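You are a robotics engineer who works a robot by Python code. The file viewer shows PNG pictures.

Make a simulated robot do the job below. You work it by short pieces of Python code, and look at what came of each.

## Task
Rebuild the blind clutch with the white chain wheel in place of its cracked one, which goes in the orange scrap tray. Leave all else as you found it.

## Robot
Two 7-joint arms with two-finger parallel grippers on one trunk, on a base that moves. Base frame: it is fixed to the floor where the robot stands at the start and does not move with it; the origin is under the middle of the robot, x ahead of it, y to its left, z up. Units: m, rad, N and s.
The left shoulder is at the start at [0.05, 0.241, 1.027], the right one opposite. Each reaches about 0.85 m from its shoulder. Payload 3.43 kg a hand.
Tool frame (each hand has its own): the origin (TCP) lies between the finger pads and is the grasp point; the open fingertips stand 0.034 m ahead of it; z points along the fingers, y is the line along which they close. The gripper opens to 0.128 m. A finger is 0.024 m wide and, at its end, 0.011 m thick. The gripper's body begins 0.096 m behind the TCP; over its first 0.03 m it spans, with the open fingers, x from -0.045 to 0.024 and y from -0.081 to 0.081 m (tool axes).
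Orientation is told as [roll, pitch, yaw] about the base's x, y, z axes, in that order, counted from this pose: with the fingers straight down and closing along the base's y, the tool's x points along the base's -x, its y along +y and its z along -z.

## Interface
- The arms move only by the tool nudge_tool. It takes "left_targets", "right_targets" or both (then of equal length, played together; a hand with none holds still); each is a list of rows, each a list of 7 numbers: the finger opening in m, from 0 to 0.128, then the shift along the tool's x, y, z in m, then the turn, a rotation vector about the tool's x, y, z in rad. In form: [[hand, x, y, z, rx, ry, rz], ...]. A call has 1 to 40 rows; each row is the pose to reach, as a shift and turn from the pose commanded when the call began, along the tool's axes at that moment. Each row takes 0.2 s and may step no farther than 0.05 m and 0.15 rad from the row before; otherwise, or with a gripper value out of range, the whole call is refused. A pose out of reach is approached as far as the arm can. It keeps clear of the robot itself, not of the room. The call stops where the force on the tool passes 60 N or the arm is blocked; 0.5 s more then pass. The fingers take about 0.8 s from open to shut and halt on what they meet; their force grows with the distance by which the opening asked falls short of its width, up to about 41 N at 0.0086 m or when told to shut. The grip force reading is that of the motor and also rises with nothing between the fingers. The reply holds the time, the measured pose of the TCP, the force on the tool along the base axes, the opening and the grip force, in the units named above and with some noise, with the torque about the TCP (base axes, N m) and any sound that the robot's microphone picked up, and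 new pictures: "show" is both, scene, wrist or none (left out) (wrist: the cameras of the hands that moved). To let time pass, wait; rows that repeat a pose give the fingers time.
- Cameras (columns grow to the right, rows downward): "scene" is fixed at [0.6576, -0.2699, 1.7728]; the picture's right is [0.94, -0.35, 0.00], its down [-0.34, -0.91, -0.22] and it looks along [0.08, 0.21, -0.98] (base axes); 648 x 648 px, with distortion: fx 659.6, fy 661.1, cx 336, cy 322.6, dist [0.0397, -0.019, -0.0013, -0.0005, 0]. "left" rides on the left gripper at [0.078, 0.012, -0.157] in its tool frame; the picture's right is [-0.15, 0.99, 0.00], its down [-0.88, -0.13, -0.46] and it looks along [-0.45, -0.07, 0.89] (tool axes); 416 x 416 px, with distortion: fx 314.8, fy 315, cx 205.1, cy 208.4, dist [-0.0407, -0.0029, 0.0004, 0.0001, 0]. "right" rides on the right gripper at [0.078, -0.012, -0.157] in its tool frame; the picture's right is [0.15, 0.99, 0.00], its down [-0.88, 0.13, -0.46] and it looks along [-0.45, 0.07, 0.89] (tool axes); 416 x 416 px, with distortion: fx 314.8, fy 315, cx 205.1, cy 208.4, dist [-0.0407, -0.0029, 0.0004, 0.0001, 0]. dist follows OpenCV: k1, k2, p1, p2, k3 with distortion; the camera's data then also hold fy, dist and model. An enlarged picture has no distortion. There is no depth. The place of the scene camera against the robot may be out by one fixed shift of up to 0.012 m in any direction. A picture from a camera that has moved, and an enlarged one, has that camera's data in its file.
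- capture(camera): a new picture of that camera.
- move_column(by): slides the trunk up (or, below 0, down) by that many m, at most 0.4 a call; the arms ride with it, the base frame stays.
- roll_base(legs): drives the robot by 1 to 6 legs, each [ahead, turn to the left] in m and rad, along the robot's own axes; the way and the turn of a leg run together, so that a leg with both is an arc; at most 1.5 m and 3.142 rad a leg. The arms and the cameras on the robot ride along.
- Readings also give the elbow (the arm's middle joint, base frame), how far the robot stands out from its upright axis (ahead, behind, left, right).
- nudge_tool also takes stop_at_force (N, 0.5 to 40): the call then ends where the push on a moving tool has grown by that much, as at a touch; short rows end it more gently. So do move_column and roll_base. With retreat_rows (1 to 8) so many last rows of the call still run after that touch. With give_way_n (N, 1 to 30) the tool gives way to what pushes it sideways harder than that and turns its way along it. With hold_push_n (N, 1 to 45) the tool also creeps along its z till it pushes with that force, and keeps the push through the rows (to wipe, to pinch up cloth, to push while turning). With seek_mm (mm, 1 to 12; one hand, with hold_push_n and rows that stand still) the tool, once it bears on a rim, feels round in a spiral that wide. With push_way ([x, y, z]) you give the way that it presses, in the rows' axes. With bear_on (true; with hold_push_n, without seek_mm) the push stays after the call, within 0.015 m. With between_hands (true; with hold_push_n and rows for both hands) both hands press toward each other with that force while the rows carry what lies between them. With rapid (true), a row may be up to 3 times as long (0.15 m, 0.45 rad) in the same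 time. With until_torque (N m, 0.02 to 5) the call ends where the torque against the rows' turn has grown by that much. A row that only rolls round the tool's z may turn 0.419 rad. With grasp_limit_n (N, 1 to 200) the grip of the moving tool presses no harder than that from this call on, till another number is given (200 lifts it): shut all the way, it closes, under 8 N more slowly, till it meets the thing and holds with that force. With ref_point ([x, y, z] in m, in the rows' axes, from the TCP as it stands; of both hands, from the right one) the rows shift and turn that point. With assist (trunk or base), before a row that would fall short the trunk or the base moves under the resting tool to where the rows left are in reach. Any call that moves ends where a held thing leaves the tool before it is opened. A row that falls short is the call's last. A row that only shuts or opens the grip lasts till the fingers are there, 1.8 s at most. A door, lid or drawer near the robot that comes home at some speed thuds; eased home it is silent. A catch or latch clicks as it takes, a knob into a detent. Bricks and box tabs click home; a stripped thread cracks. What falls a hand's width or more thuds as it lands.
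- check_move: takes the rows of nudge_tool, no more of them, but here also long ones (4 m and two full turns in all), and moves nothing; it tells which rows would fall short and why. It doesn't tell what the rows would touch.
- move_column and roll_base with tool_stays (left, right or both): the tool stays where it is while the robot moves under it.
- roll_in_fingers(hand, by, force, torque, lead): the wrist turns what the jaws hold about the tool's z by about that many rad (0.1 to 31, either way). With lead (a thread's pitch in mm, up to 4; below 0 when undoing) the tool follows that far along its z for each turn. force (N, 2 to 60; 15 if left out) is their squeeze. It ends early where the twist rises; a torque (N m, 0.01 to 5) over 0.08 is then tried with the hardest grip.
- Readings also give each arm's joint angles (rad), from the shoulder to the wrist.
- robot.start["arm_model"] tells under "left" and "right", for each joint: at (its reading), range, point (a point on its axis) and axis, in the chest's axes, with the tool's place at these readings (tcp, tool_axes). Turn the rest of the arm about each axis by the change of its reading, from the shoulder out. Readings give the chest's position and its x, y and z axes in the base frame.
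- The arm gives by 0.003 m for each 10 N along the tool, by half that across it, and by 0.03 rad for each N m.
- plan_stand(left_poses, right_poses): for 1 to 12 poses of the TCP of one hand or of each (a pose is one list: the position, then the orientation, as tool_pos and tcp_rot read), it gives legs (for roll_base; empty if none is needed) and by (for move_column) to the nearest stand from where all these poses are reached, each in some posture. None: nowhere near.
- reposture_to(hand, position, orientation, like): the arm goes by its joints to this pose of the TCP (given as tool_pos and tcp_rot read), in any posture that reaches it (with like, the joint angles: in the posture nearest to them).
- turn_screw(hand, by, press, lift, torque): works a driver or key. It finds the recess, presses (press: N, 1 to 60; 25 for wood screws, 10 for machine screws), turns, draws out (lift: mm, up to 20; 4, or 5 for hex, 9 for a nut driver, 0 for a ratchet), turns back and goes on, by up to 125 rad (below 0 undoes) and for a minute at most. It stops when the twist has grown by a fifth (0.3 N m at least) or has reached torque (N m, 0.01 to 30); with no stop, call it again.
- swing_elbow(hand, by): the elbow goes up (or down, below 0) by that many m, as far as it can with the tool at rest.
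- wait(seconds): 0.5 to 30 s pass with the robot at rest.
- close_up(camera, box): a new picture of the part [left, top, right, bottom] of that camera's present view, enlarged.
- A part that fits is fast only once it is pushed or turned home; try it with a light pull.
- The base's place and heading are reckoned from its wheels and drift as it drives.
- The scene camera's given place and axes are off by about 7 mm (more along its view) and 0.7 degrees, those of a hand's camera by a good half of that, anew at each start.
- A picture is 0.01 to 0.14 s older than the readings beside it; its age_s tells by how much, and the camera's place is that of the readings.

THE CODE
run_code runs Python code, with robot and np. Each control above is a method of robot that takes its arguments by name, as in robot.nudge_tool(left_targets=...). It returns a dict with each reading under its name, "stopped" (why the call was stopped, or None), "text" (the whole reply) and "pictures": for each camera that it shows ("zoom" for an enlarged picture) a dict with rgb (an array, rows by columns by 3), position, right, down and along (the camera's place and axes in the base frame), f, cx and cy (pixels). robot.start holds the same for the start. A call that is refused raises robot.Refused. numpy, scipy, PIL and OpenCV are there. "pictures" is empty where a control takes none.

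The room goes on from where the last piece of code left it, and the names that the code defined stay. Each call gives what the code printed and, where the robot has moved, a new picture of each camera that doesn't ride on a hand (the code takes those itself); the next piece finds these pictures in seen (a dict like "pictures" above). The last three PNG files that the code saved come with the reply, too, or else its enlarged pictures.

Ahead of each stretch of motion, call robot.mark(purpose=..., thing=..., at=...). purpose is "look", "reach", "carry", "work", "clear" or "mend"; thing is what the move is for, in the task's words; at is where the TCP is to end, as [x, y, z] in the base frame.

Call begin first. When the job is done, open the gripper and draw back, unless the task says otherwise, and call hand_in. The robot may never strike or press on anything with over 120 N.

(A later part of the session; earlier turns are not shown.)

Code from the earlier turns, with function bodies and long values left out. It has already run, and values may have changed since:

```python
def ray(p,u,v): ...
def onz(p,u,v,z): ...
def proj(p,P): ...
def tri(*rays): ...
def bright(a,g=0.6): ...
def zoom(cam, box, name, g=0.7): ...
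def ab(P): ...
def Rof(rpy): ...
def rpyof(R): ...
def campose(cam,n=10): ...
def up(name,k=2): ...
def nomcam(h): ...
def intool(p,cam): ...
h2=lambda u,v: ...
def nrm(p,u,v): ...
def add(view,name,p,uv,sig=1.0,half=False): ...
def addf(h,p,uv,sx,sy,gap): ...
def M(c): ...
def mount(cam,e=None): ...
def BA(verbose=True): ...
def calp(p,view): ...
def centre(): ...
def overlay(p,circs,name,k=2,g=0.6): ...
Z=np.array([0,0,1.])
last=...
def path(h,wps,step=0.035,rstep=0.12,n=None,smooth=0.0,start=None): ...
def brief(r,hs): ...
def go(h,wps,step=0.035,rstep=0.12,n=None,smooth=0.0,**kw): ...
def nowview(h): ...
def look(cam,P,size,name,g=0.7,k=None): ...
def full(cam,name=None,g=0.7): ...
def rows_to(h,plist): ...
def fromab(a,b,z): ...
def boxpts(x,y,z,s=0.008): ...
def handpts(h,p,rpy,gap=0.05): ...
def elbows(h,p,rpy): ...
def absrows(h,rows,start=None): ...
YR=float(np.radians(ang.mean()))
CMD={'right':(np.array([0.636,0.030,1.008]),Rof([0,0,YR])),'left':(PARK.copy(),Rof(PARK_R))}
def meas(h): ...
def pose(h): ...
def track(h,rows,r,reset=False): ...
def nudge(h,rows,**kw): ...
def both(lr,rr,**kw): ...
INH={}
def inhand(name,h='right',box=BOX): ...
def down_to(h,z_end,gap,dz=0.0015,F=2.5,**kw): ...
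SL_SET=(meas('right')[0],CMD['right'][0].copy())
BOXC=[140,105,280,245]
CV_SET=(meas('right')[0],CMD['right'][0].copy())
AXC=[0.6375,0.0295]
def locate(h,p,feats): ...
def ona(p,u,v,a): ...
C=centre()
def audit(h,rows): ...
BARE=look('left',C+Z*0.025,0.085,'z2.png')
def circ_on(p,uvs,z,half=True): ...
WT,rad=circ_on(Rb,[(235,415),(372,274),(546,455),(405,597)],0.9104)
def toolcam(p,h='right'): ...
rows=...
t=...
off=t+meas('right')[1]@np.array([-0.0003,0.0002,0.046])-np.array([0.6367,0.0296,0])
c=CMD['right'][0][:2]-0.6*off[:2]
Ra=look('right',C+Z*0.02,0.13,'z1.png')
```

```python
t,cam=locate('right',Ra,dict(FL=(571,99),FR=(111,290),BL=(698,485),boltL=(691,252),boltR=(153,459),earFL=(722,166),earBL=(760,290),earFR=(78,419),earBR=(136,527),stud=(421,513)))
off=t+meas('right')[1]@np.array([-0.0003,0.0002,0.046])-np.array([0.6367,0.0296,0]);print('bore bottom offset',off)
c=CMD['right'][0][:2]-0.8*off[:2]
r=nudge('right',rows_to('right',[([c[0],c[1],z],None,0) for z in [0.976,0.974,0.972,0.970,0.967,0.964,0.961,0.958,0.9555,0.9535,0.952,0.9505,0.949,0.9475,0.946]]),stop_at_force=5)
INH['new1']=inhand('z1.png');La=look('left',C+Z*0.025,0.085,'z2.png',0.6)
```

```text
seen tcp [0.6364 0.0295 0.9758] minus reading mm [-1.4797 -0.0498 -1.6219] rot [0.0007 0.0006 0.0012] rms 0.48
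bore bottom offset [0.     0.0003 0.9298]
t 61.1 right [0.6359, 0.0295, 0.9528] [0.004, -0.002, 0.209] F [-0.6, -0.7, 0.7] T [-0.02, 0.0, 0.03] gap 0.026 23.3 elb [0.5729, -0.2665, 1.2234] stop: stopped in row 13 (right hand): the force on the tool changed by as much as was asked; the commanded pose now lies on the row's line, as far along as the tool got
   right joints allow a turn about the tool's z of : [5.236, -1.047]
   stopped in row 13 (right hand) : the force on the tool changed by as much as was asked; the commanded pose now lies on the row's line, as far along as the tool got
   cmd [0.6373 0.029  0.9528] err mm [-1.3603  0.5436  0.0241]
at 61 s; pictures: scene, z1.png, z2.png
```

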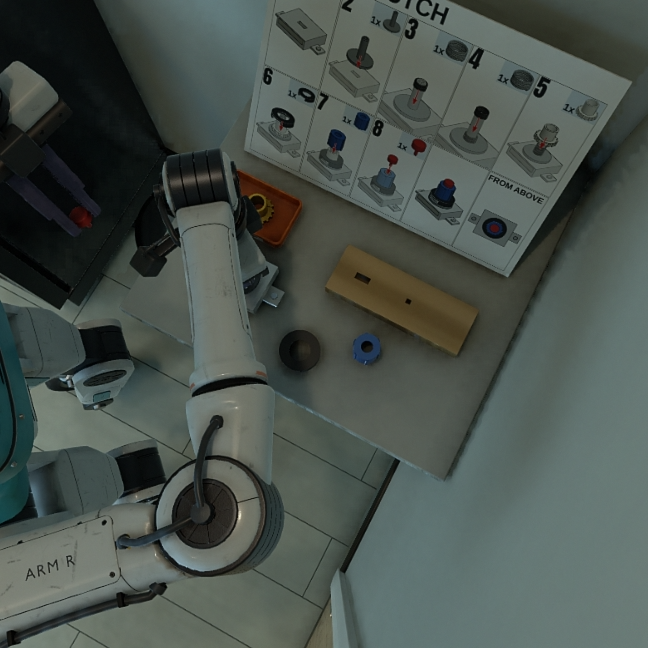

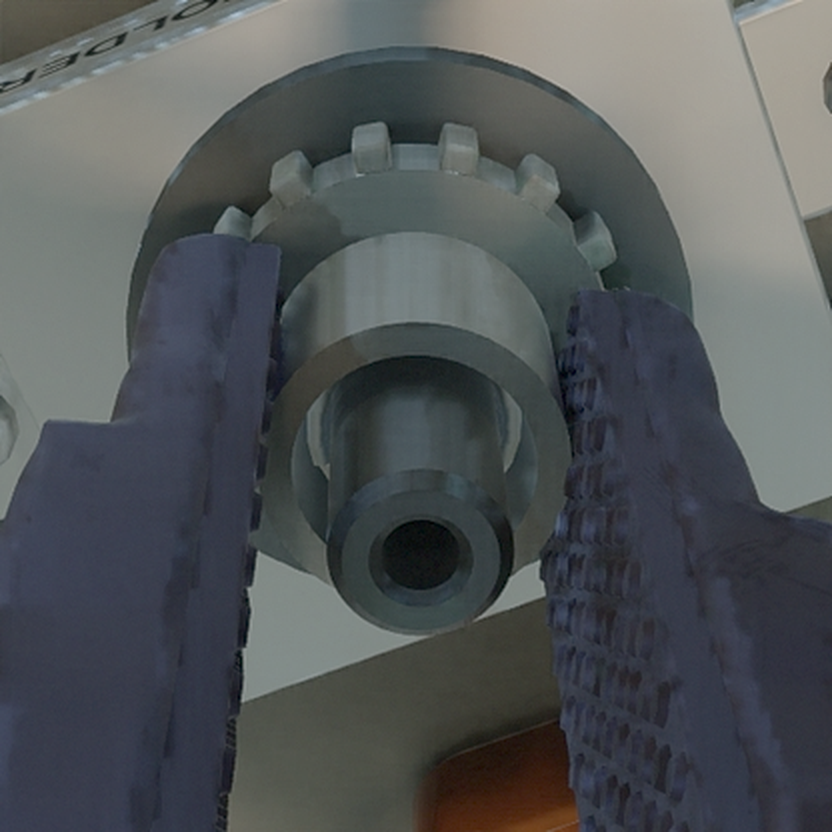

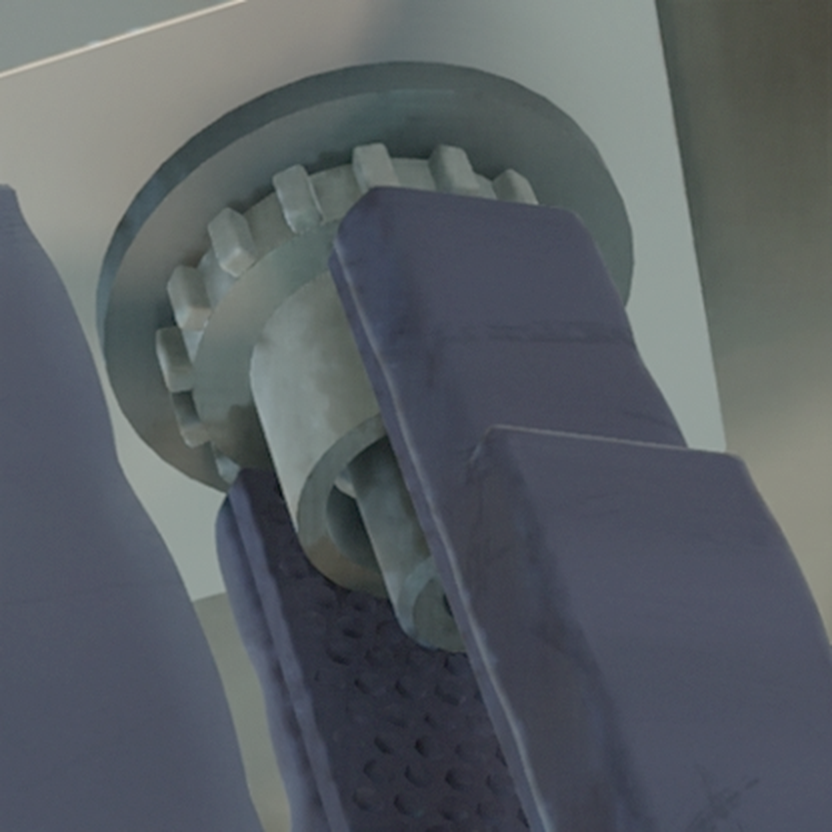

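```python
robot.mark(purpose='clear',thing='white chain wheel',at=[0.637,0.029,1.0])
r=nudge('right',[[0.04,0,0,0,0,0,0]])
p=CMD['right'][0];cv=CV_SET[1]
robot.mark(purpose='reach',thing='black cover of the blind clutch',at=[float(x) for x in cv])
r=go('right',[([p[0],p[1],1.003],None,0.045),(fromab(0.07,-0.03,1.001),None,0.068),([cv[0],cv[1],0.958],None,0.068),([cv[0],cv[1],0.938],None,0.068)],step=0.03,smooth=0.5)
Ra=look('right',[cv[0],cv[1],0.893],0.11,'z1.png')
cvc=np.array([CV_SET[0][0]+.0005,CV_SET[0][1],0.893]);overlay(Ra,[(cvc,.028),(cvc,.0145)],'z1.png')
La=look('left',C+Z*0.025,0.085,'z2.png',0.6)
overlay(La,[(C+Z*h,d/2) for h,d in [(0,.0555),(0.005,.0555),(0.0125,.0395),(0.0352,.027),(0.0352,.021)]],'z2.png',2,.55)
```

```text
t 61.9 right [0.6359, 0.0295, 0.9527] [0.004, -0.002, 0.209] F [-0.3, 0.0, 0.0] T [0.0, -0.02, -0.01] gap 0.0402 0.0 elb [0.5697, -0.264, 1.2219] stop: None
   left_mean force : [0.04, -0.02, -0.16]
   right_mean force : [-0.22, 0.18, 0.2]
   right joints allow a turn about the tool's z of : [5.236, -1.047]
   cmd [0.6373 0.029  0.9528] err mm [-1.3603  0.5436 -0.0759]
t 64.1 right [0.6785, -0.0953, 0.9363] [0.005, -0.004, 0.211] F [0.5, 0.4, 0.1] T [0.02, 0.01, 0.0] gap 0.0669 0.0 elb [0.5475, -0.3643, 1.208] stop: None
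   right joints allow a turn about the tool's z of : [5.236, -0.698]
   cmd [ 0.6795 -0.0952  0.938 ] err mm [-0.9783 -0.1091 -1.7   ]
at 64 s; pictures: scene, z1.png, z2.png
```

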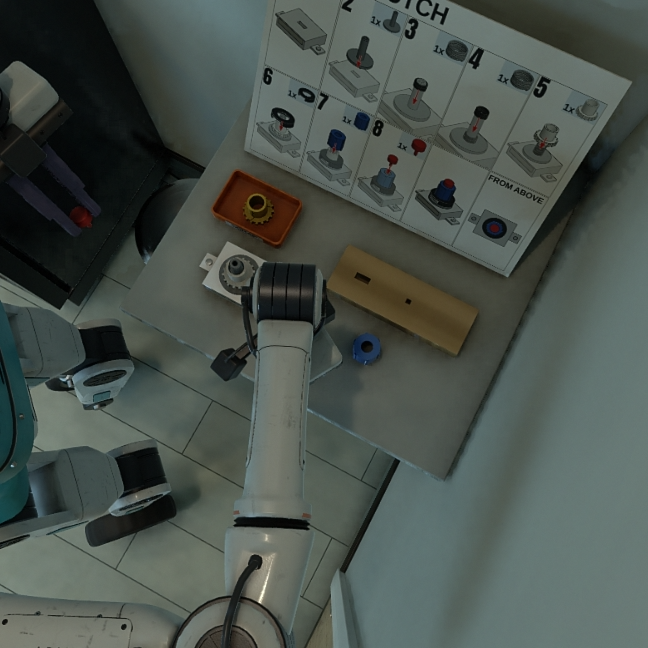

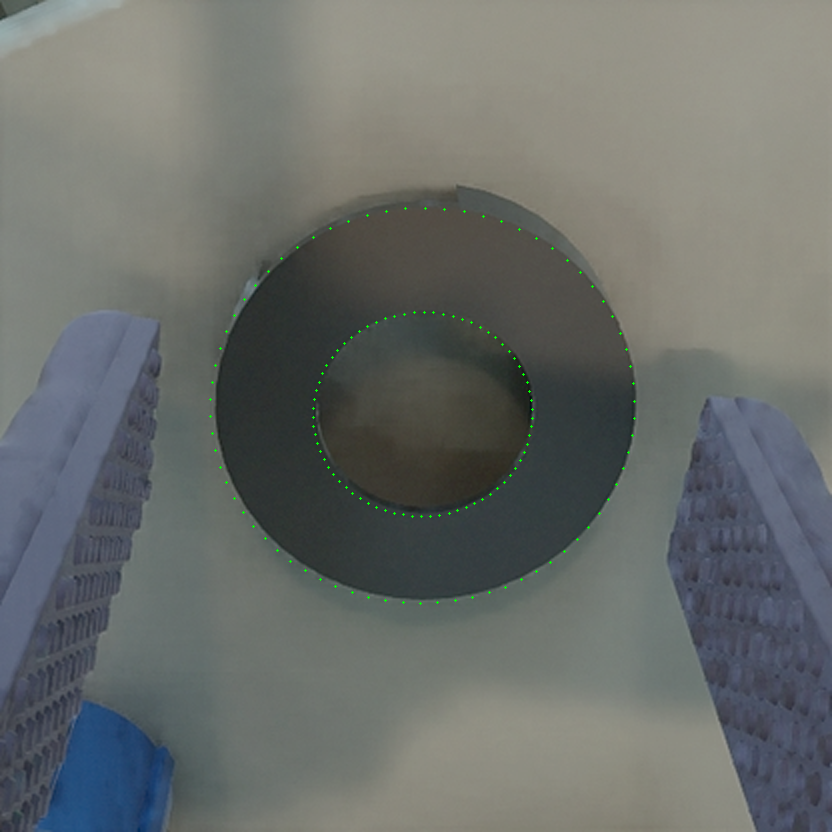

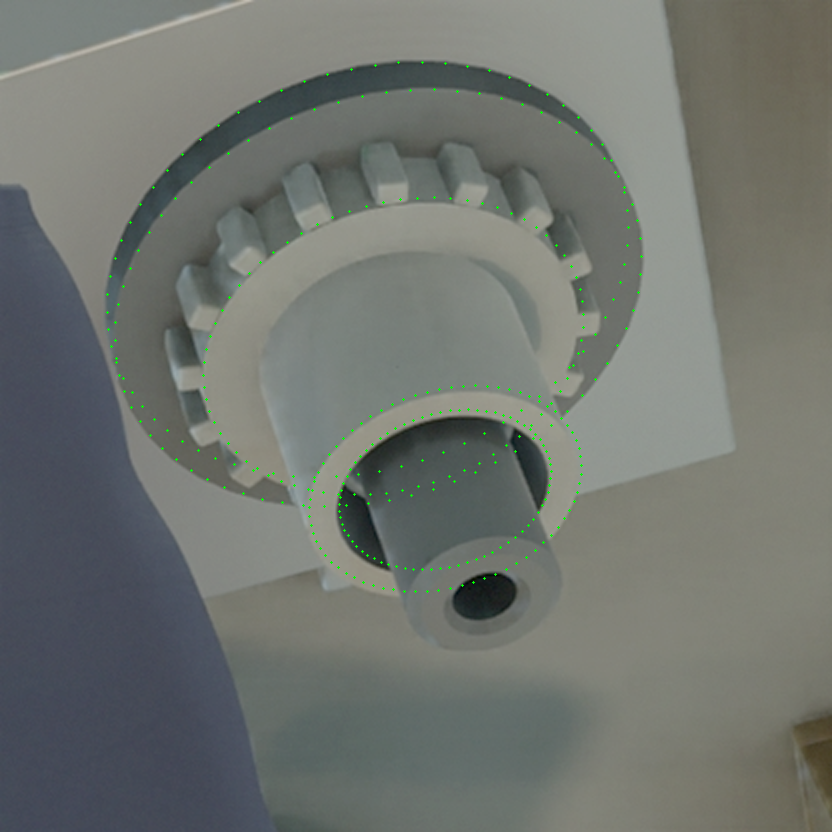

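```python
r=go('right',[([cv[0],cv[1]+0.0003,0.9178],None,0.066)],step=0.014)
r=nudge('right',[[0.0,0,0,0,0,0,0]],grasp_limit_n=30)
INH['cover3']=inhand('z1.png',box=BOXC);CVZ=last['right_tool_pos'][2]
assert 0.053<last['right_finger_gap']<0.057
robot.mark(purpose='carry',thing='black cover of the blind clutch',at=[0.6367,0.0296,0.943])
r=go('right',[([cv[0],cv[1],0.96],None,0),(fromab(0.07,-0.03,1.004),None,0),([0.6373,0.0292,1.004],None,0),([0.6373,0.0292,0.993],None,0)],step=0.03,smooth=0.5)
Ra=look('right',C+Z*0.02,0.14,'z2.png');La=look('left',C+Z*0.035,0.11,'z3.png',0.6)
```

```text
t 65.1 right [0.6786, -0.0944, 0.9179] [0.005, -0.004, 0.209] F [0.2, 0.2, 0.6] T [0.0, -0.03, -0.03] gap 0.0669 0.0 elb [0.5471, -0.361, 1.2031] stop: None
   right joints allow a turn about the tool's z of : [5.236, -0.698]
   cmd [ 0.6795 -0.0949  0.9178] err mm [-0.8783  0.4909  0.1   ]
t 66.6 right [0.6786, -0.0946, 0.9178] [0.004, -0.004, 0.209] F [0.3, 0.7, 0.2] T [0.0, 0.06, 0.03] gap 0.0552 24.5 elb [0.5471, -0.361, 1.2031] stop: None
   left_mean force : [-0.02, 0.14, -0.28]
   right_mean force : [0.03, -0.01, 0.19]
   right joints allow a turn about the tool's z of : [5.236, -0.698]
   cmd [ 0.6795 -0.0949  0.9178] err mm [-0.8783  0.2909  0.    ]
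t 68.7 right [0.6369, 0.0302, 0.9942] [0.003, -0.007, 0.211] F [0.9, 0.8, 0.3] T [0.0, -0.02, 0.0] gap 0.0552 25.2 elb [0.5649, -0.2635, 1.2464] stop: None
   right joints allow a turn about the tool's z of : [5.411, -1.047]
   cmd [0.6373 0.0292 0.993 ] err mm [-0.4  1.   1.2]
at 69 s; pictures: scene, z1.png, z2.png, z3.png
```

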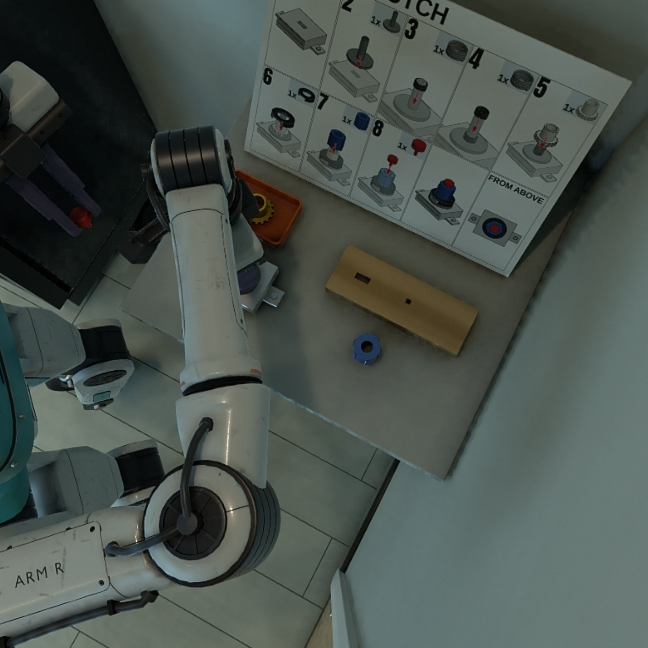

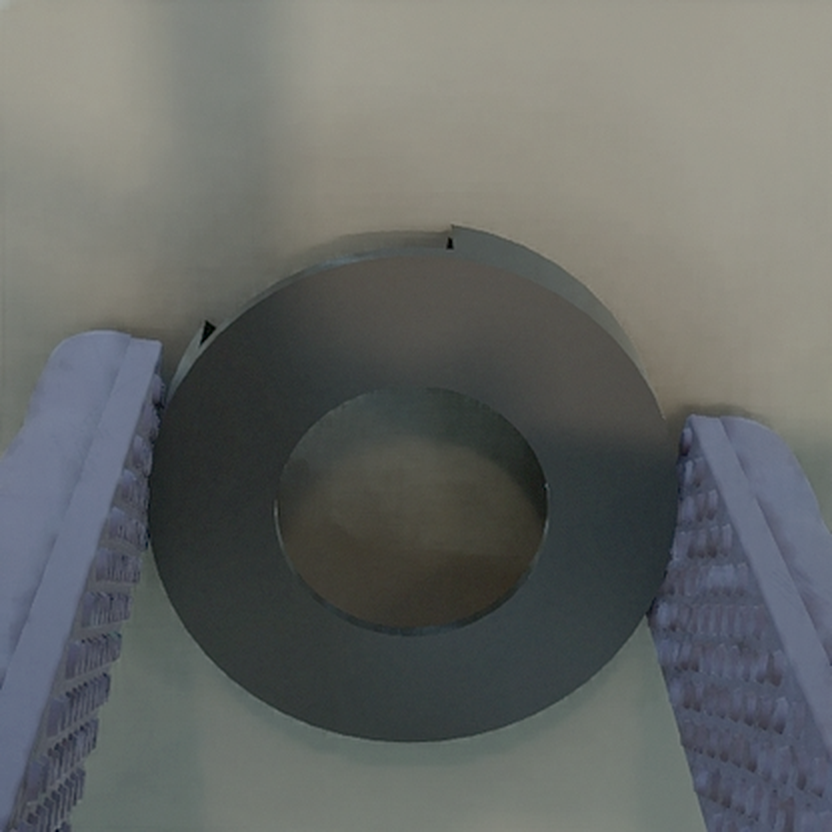

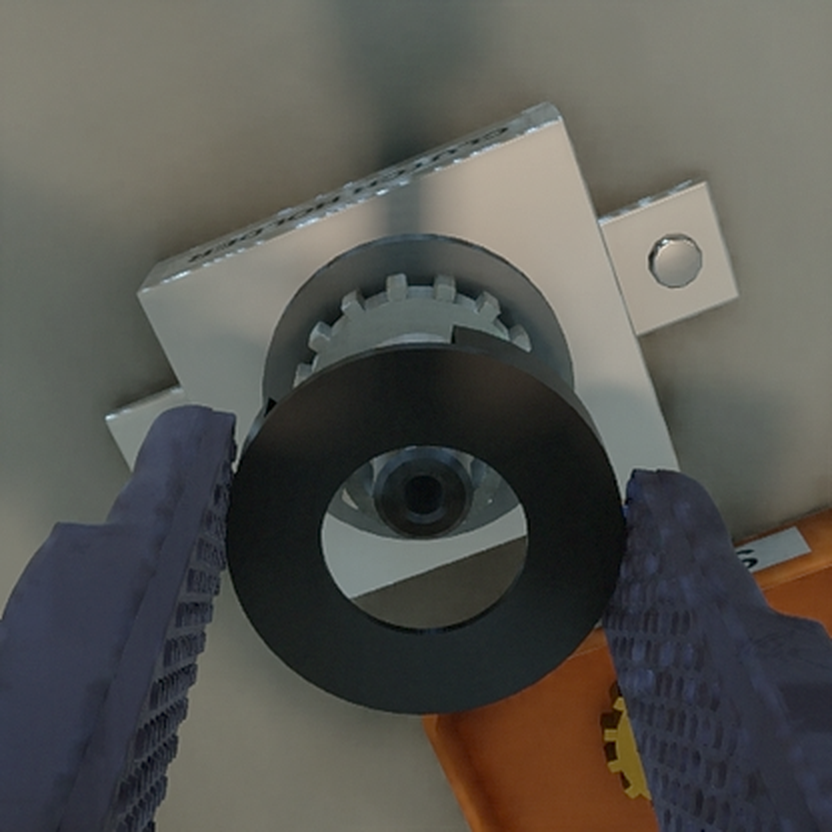

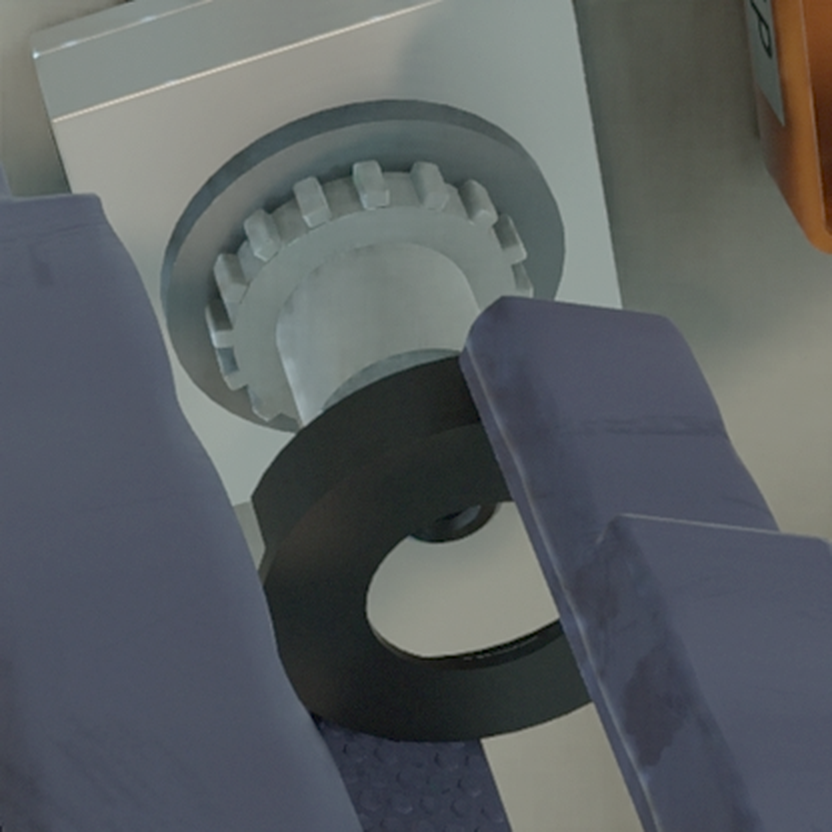

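```python
t,cam=locate('right',Ra,dict(FL=(561,117),FR=(137,293),boltL=(675,261),earFL=(705,181),earBL=(739,296),earFR=(105,419),stud=(423,495)))
hc,hr=circ_on(toolcam(INH['cover3']),[(274,512),(412,387),(550,512),(412,636)],0.024);print(hc,hr)
off=t+meas('right')[1]@hc-np.array([0.6367,0.0296,0]);print('hole offset',off)
c=CMD['right'][0][:2]-0.6*off[:2]
r=nudge('right',rows_to('right',[([c[0],c[1],z],None,0) for z in [0.989,0.981,0.973,0.968]]))
Ra=look('right',C+Z*0.02,0.13,'z1.png');INH['cover4']=inhand('z2.png',box=BOXC)
```

```text
seen tcp [0.6367 0.0297 0.9941] minus reading mm [-0.1546 -0.4529 -0.082 ] rot [ 0.0006 -0.     -0.0004] rms 0.4
[ 0.0001 -0.      0.024 ] 0.014363660896077034
hole offset [0.0001 0.0002 0.9701]
t 69.9 right [0.6364, 0.0285, 0.9675] [0.003, -0.005, 0.211] F [0.3, 0.8, 0.2] T [-0.04, -0.01, 0.0] gap 0.0552 24.8 elb [0.5668, -0.265, 1.2313] stop: None
   right joints allow a turn about the tool's z of : [5.411, -1.047]
   cmd [0.6372 0.0291 0.968 ] err mm [-0.8252 -0.5687 -0.5   ]
at 70 s; pictures: scene, z1.png, z2.png
```

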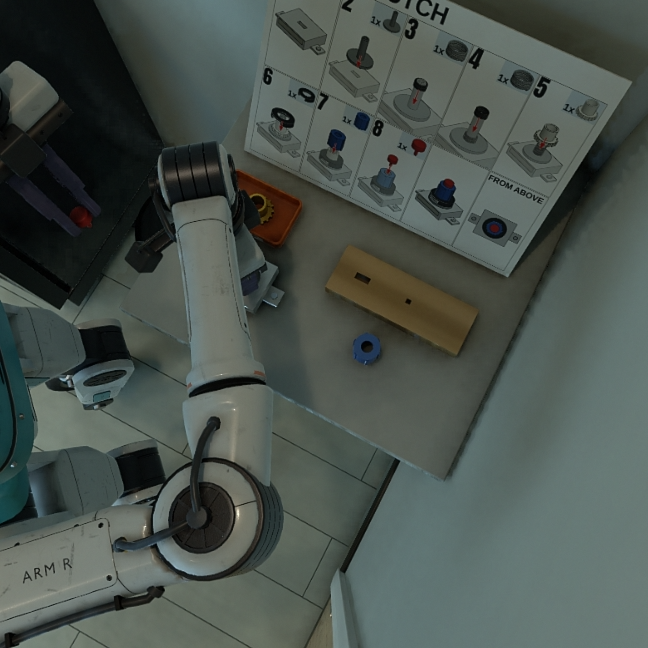

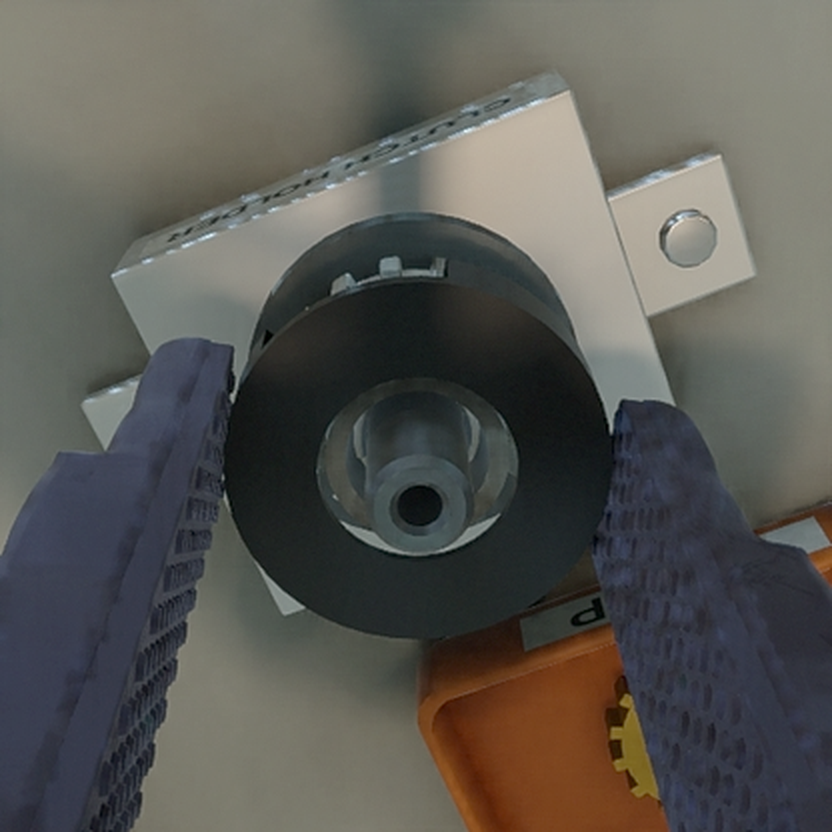

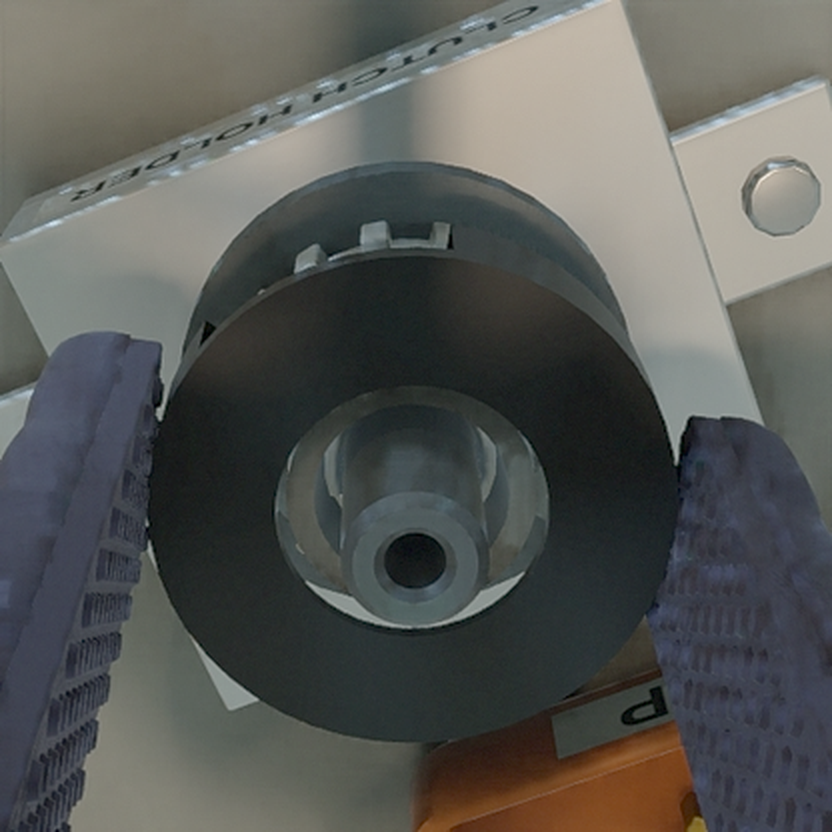

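```python
t,cam=locate('right',Ra,dict(FL=(569,89),FR=(109,277),BR=(284,616),boltL=(688,238),earFL=(721,155),earBL=(757,276),earFR=(80,405),stud=(419,506)))
off=t+meas('right')[1]@hc-np.array([0.6367,0.0295,0]);print('hole offset',off)
c=CMD['right'][0][:2]-0.7*off[:2]
r=nudge('right',rows_to('right',[([c[0],c[1],z],None,0) for z in [0.966,0.964,0.962,0.960,0.957,0.954,0.951,0.949,0.947,0.9455,0.944,0.9425,0.941,0.9395]]),stop_at_force=5)
INH['cover5']=inhand('z1.png',box=BOXC);La=look('left',C+Z*0.02,0.1,'z2.png',0.6)
```

```text
seen tcp [0.636  0.0294 0.9669] minus reading mm [-0.4239  0.8567 -0.5746] rot [ 0.0004  0.0002 -0.0011] rms 0.53
hole offset [-0.0007 -0.0001  0.9429]
t 72.9 right [0.6362, 0.0294, 0.9446] [0.005, -0.002, 0.208] F [-0.9, -0.5, -1.6] T [0.04, 0.02, -0.05] gap 0.0552 24.9 elb [0.5712, -0.2639, 1.2176] stop: stopped in row 13 (right hand): the force on the tool changed by as much as was asked; the commanded pose now lies on the row's line, as far along as the tool got
   right joints allow a turn about the tool's z of : [5.236, -1.047]
   heard : snap
   stopped in row 13 (right hand) : the force on the tool changed by as much as was asked; the commanded pose now lies on the row's line, as far along as the tool got
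   cmd [0.6377 0.0291 0.9446] err mm [-1.5094  0.2743 -0.0207]
at 73 s; pictures: scene, z1.png, z2.png
```

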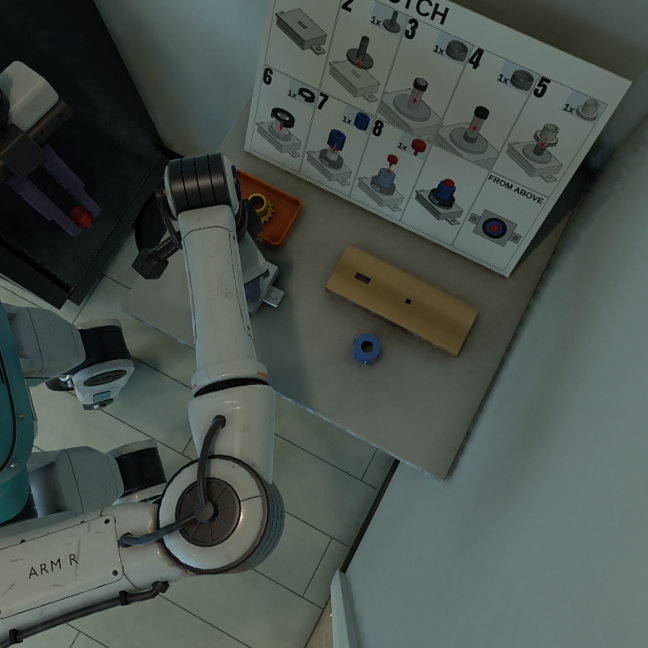

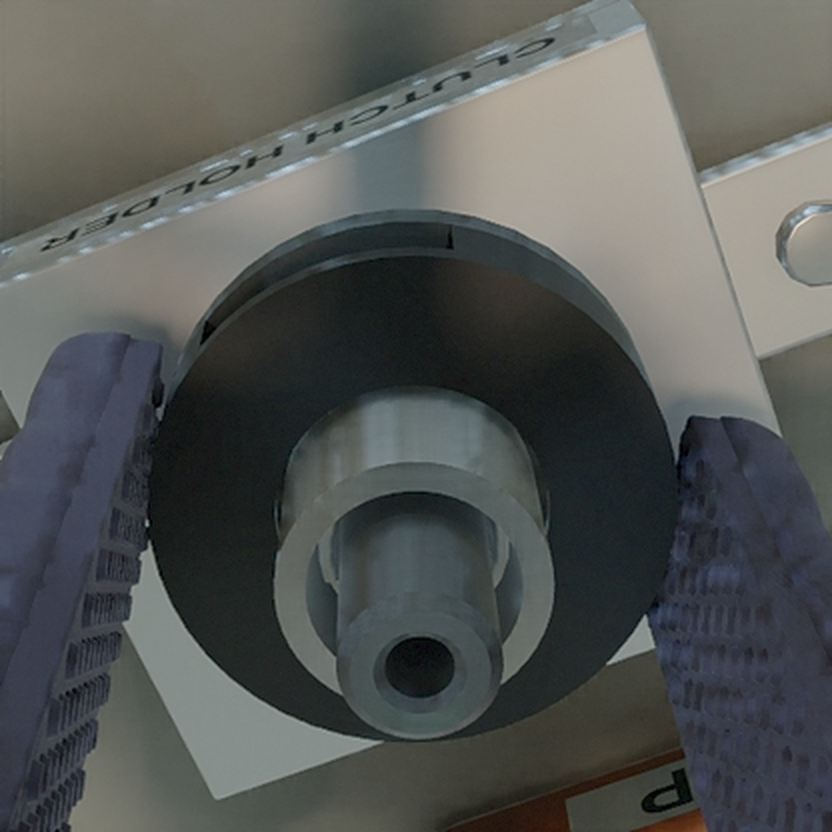

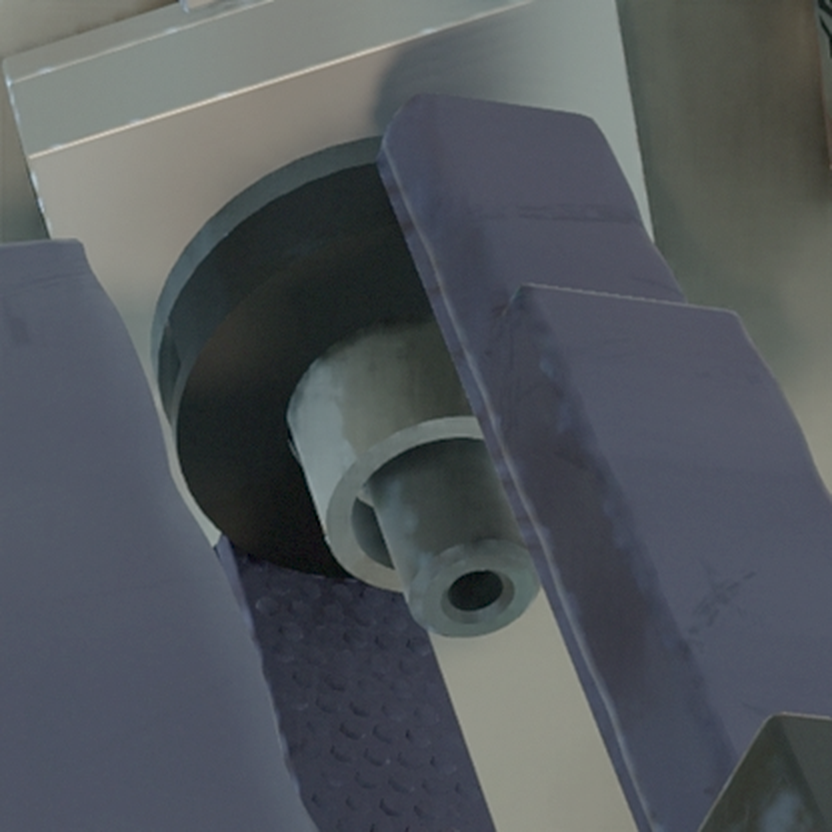

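```python
robot.mark(purpose='work',thing='black cover of the blind clutch',at=[0.6367,0.0296,0.944])
r=nudge('right',[[0,0,0,z,0,0,0] for z in [0.002,0.0042]])
r=nudge('right',[[0,0,0,-z,0,0,0] for z in [0.003,0.0048]])
INH['cover6']=inhand('z1.png',box=BOXC)
```

```text
t 73.6 right [0.6363, 0.0295, 0.9446] [0.003, -0.002, 0.208] F [-4.2, -4.4, 9.5] T [-0.11, 0.13, -0.01] gap 0.0552 24.8 elb [0.5712, -0.2639, 1.2176] stop: None
   right joints allow a turn about the tool's z of : [5.236, -1.047]
   cmd [0.6377 0.0291 0.9404] err mm [-1.4094  0.3743  4.1793]
t 74.2 right [0.6362, 0.0294, 0.9446] [0.003, -0.004, 0.208] F [-1.0, -0.2, -3.9] T [0.02, 0.03, 0.0] gap 0.0552 24.8 elb [0.5712, -0.2639, 1.2176] stop: None
   right joints allow a turn about the tool's z of : [5.236, -1.047]
   cmd [0.6377 0.0291 0.9452] err mm [-1.5094  0.2743 -0.6207]
at 74 s; pictures: scene, z1.png
```

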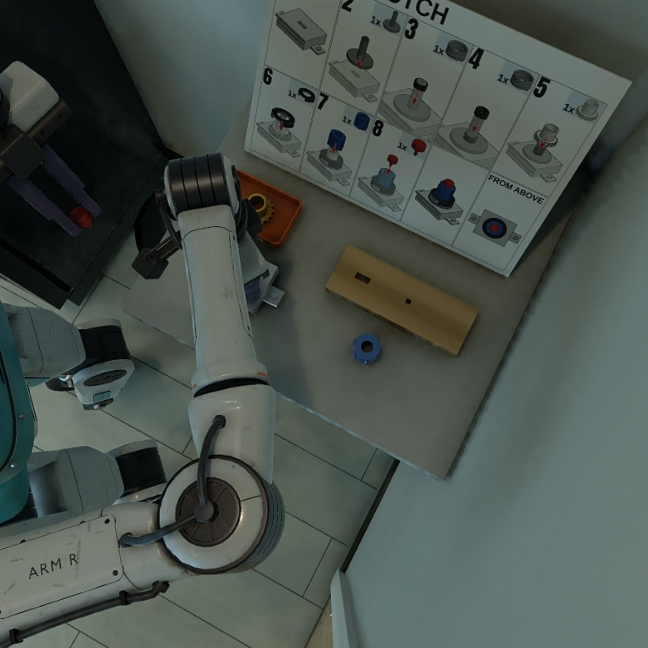

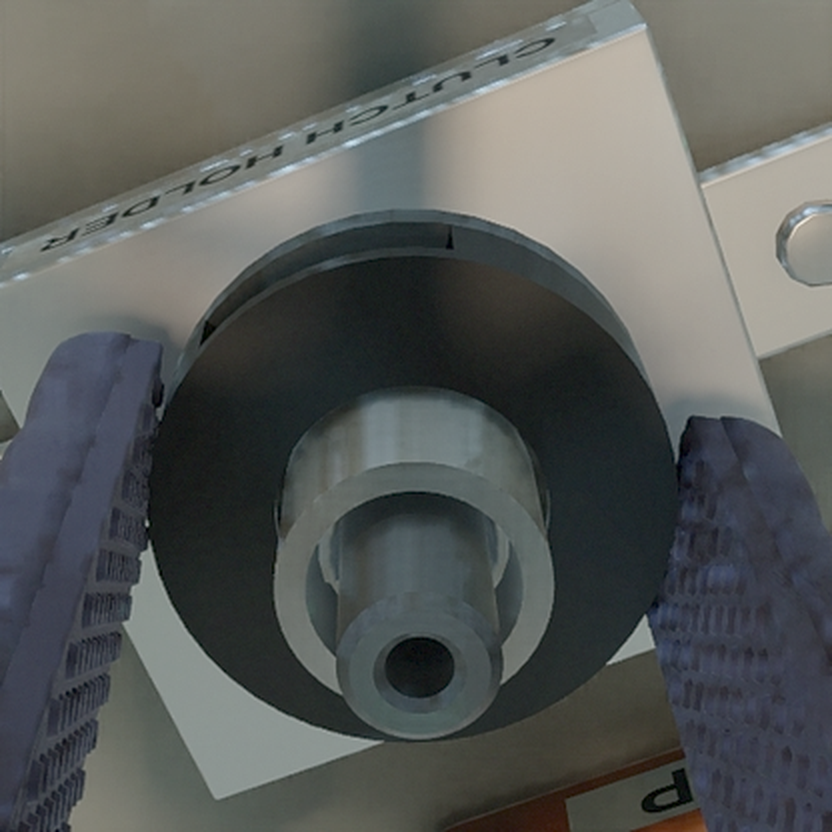

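```python
robot.mark(purpose='clear',thing='black cover of the blind clutch',at=[0.637,0.029,1.0])
r=nudge('right',[[0.068,0,0,0,0,0,0]])
p=CMD['right'][0];sl=SL_SET[1]+[0.0003,0.001,0]
robot.mark(purpose='reach',thing='blue sleeve of the blind clutch',at=[float(x) for x in sl])
r=go('right',[([p[0],p[1],1.003],None,0.068),(fromab(0.085,-0.004,1.001),None,0.058),([sl[0],sl[1],0.972],None,0.05),([sl[0],sl[1],0.958],None,0.05)],step=0.03,smooth=0.5)
Ra=look('right',[sl[0],sl[1],0.905],0.1,'z1.png')
slc=np.array([SL_SET[0][0]+.001,SL_SET[0][1],0.913]);overlay(Ra,[(slc,.0172),(slc,.008)],'z1.png')
La=look('left',C+Z*0.025,0.085,'z2.png',0.6)
overlay(La,[(C+Z*h,d/2) for h,d in [(0,.0555),(0.005,.0555),(0.018,.0555),(0.0352,.027)]],'z2.png',2,.55)
```

```text
t 75.3 right [0.6375, 0.03, 0.9459] [0.003, -0.004, 0.208] F [0.7, -0.4, -0.3] T [0.01, 0.01, 0.01] gap 0.0683 0.2 elb [0.5694, -0.2627, 1.223] stop: None
   left_mean force : [-0.2, 0.07, 0.03]
   right_mean force : [-0.3, -0.03, -0.92]
   right joints allow a turn about the tool's z of : [5.236, -1.047]
   cmd [0.6377 0.0291 0.9452] err mm [-0.2094  0.8743  0.6793]
t 78.0 right [0.7639, -0.1241, 0.9573] [0.004, -0.004, 0.21] F [0.4, 0.2, -0.1] T [0.01, -0.02, 0.0] gap 0.0503 0.1 elb [0.5532, -0.3413, 1.2137] stop: None
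   right joints allow a turn about the tool's z of : [5.76, -0.524]
   cmd [ 0.7632 -0.1239  0.958 ] err mm [ 0.6721 -0.1742 -0.7   ]
at 78 s; pictures: scene, z1.png, z2.png
```

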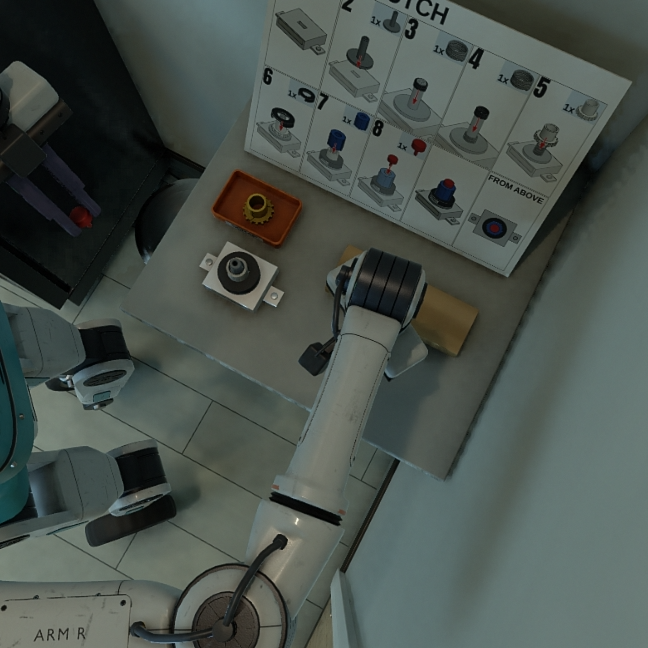

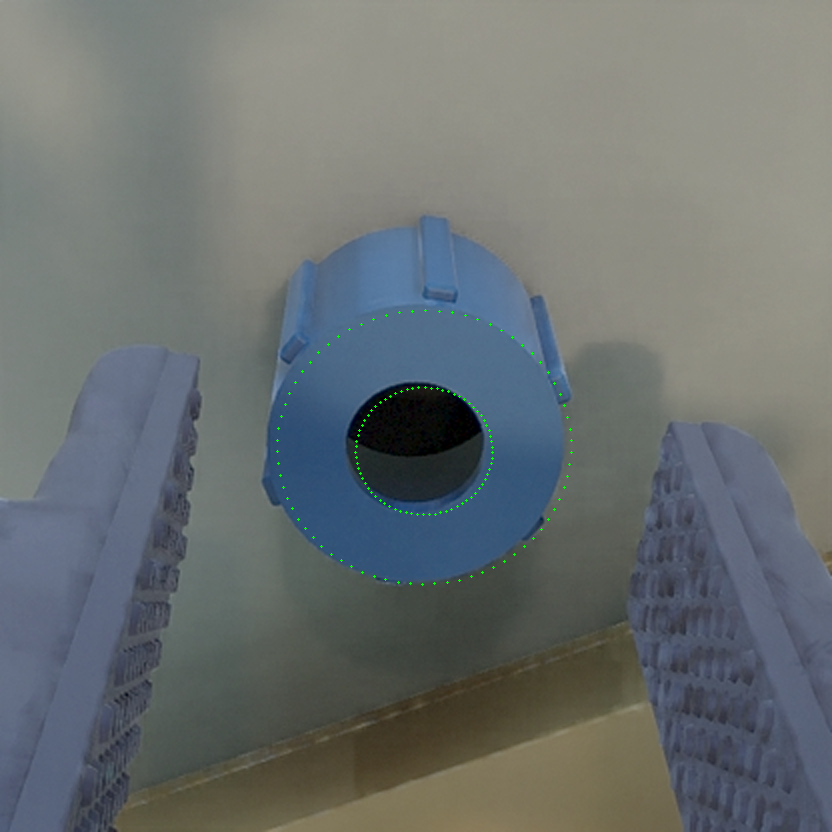

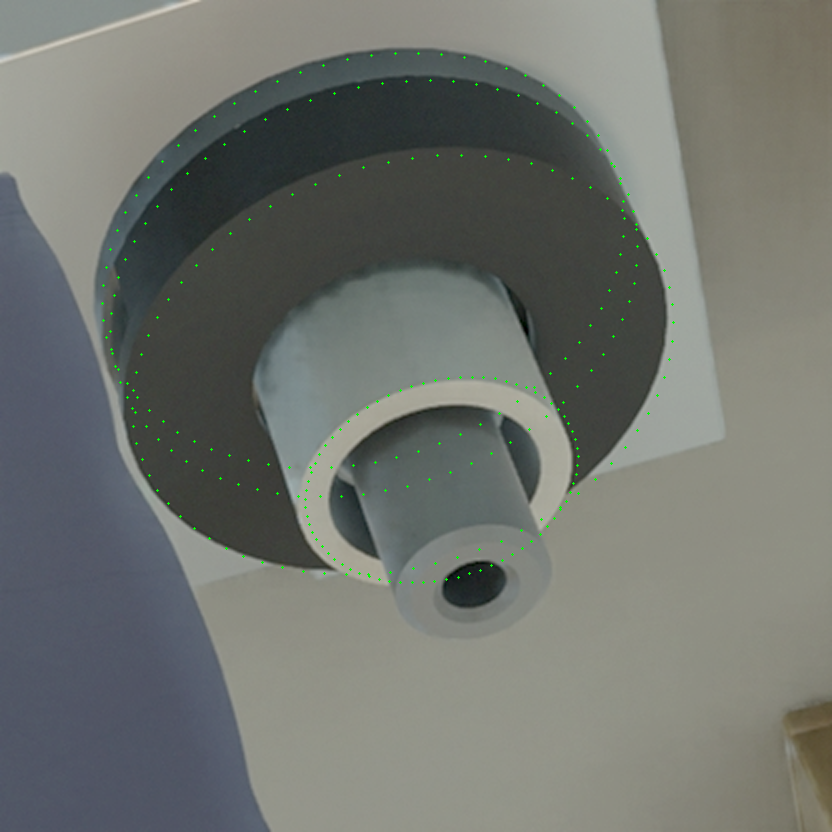

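```python
r=go('right',[([sl[0]-0.0003,sl[1]-0.0004,0.9275],None,0.046)],step=0.016)
r=nudge('right',[[0.0,0,0,0,0,0,0]],grasp_limit_n=25)
INH['sleeve3']=inhand('z1.png');SLZ=last['right_tool_pos'][2]
assert 0.033<last['right_finger_gap']<0.037
robot.mark(purpose='carry',thing='blue sleeve of the blind clutch',at=[0.6367,0.0296,0.967])
r=go('right',[([sl[0],sl[1],0.965],None,0),(fromab(0.07,-0.004,1.014),None,0),([0.6373,0.0292,1.014],None,0),([0.6373,0.0292,0.992],None,0)],step=0.03,smooth=0.5)
Ra=look('right',C+Z*0.02,0.14,'z2.png');La=look('left',C+Z*0.035,0.11,'z3.png',0.6)
```

```text
t 79.2 right [0.7631, -0.1236, 0.9289] [0.004, -0.008, 0.212] F [-0.2, -0.2, -0.1] T [0.0, 0.02, -0.01] gap 0.0458 0.1 elb [0.5557, -0.342, 1.1961] stop: None
   right joints allow a turn about the tool's z of : [5.585, -0.524]
   cmd [ 0.7629 -0.1243  0.9275] err mm [0.1721 0.7258 1.4   ]
t 80.1 right [0.7632, -0.1236, 0.9289] [0.006, -0.005, 0.21] F [-0.1, 0.3, -0.9] T [-0.02, 0.0, -0.02] gap 0.0348 23.0 elb [0.5573, -0.3396, 1.1979] stop: None
   left_mean force : [0.24, 0.12, 0.08]
   right_mean force : [-0.1, -0.04, 0.08]
   right joints allow a turn about the tool's z of : [5.585, -0.524]
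   cmd [ 0.7629 -0.1243  0.9275] err mm [0.2721 0.7258 1.4   ]
t 82.8 right [0.6357, 0.0296, 0.9924] [0.006, -0.005, 0.21] F [0.1, 0.5, -0.6] T [-0.01, 0.01, 0.02] gap 0.0345 22.4 elb [0.5667, -0.265, 1.2426] stop: None
   right joints allow a turn about the tool's z of : [5.411, -1.047]
   cmd [0.6373 0.0292 0.992 ] err mm [-1.6  0.4  0.4]
at 83 s; pictures: scene, z1.png, z2.png, z3.png
```

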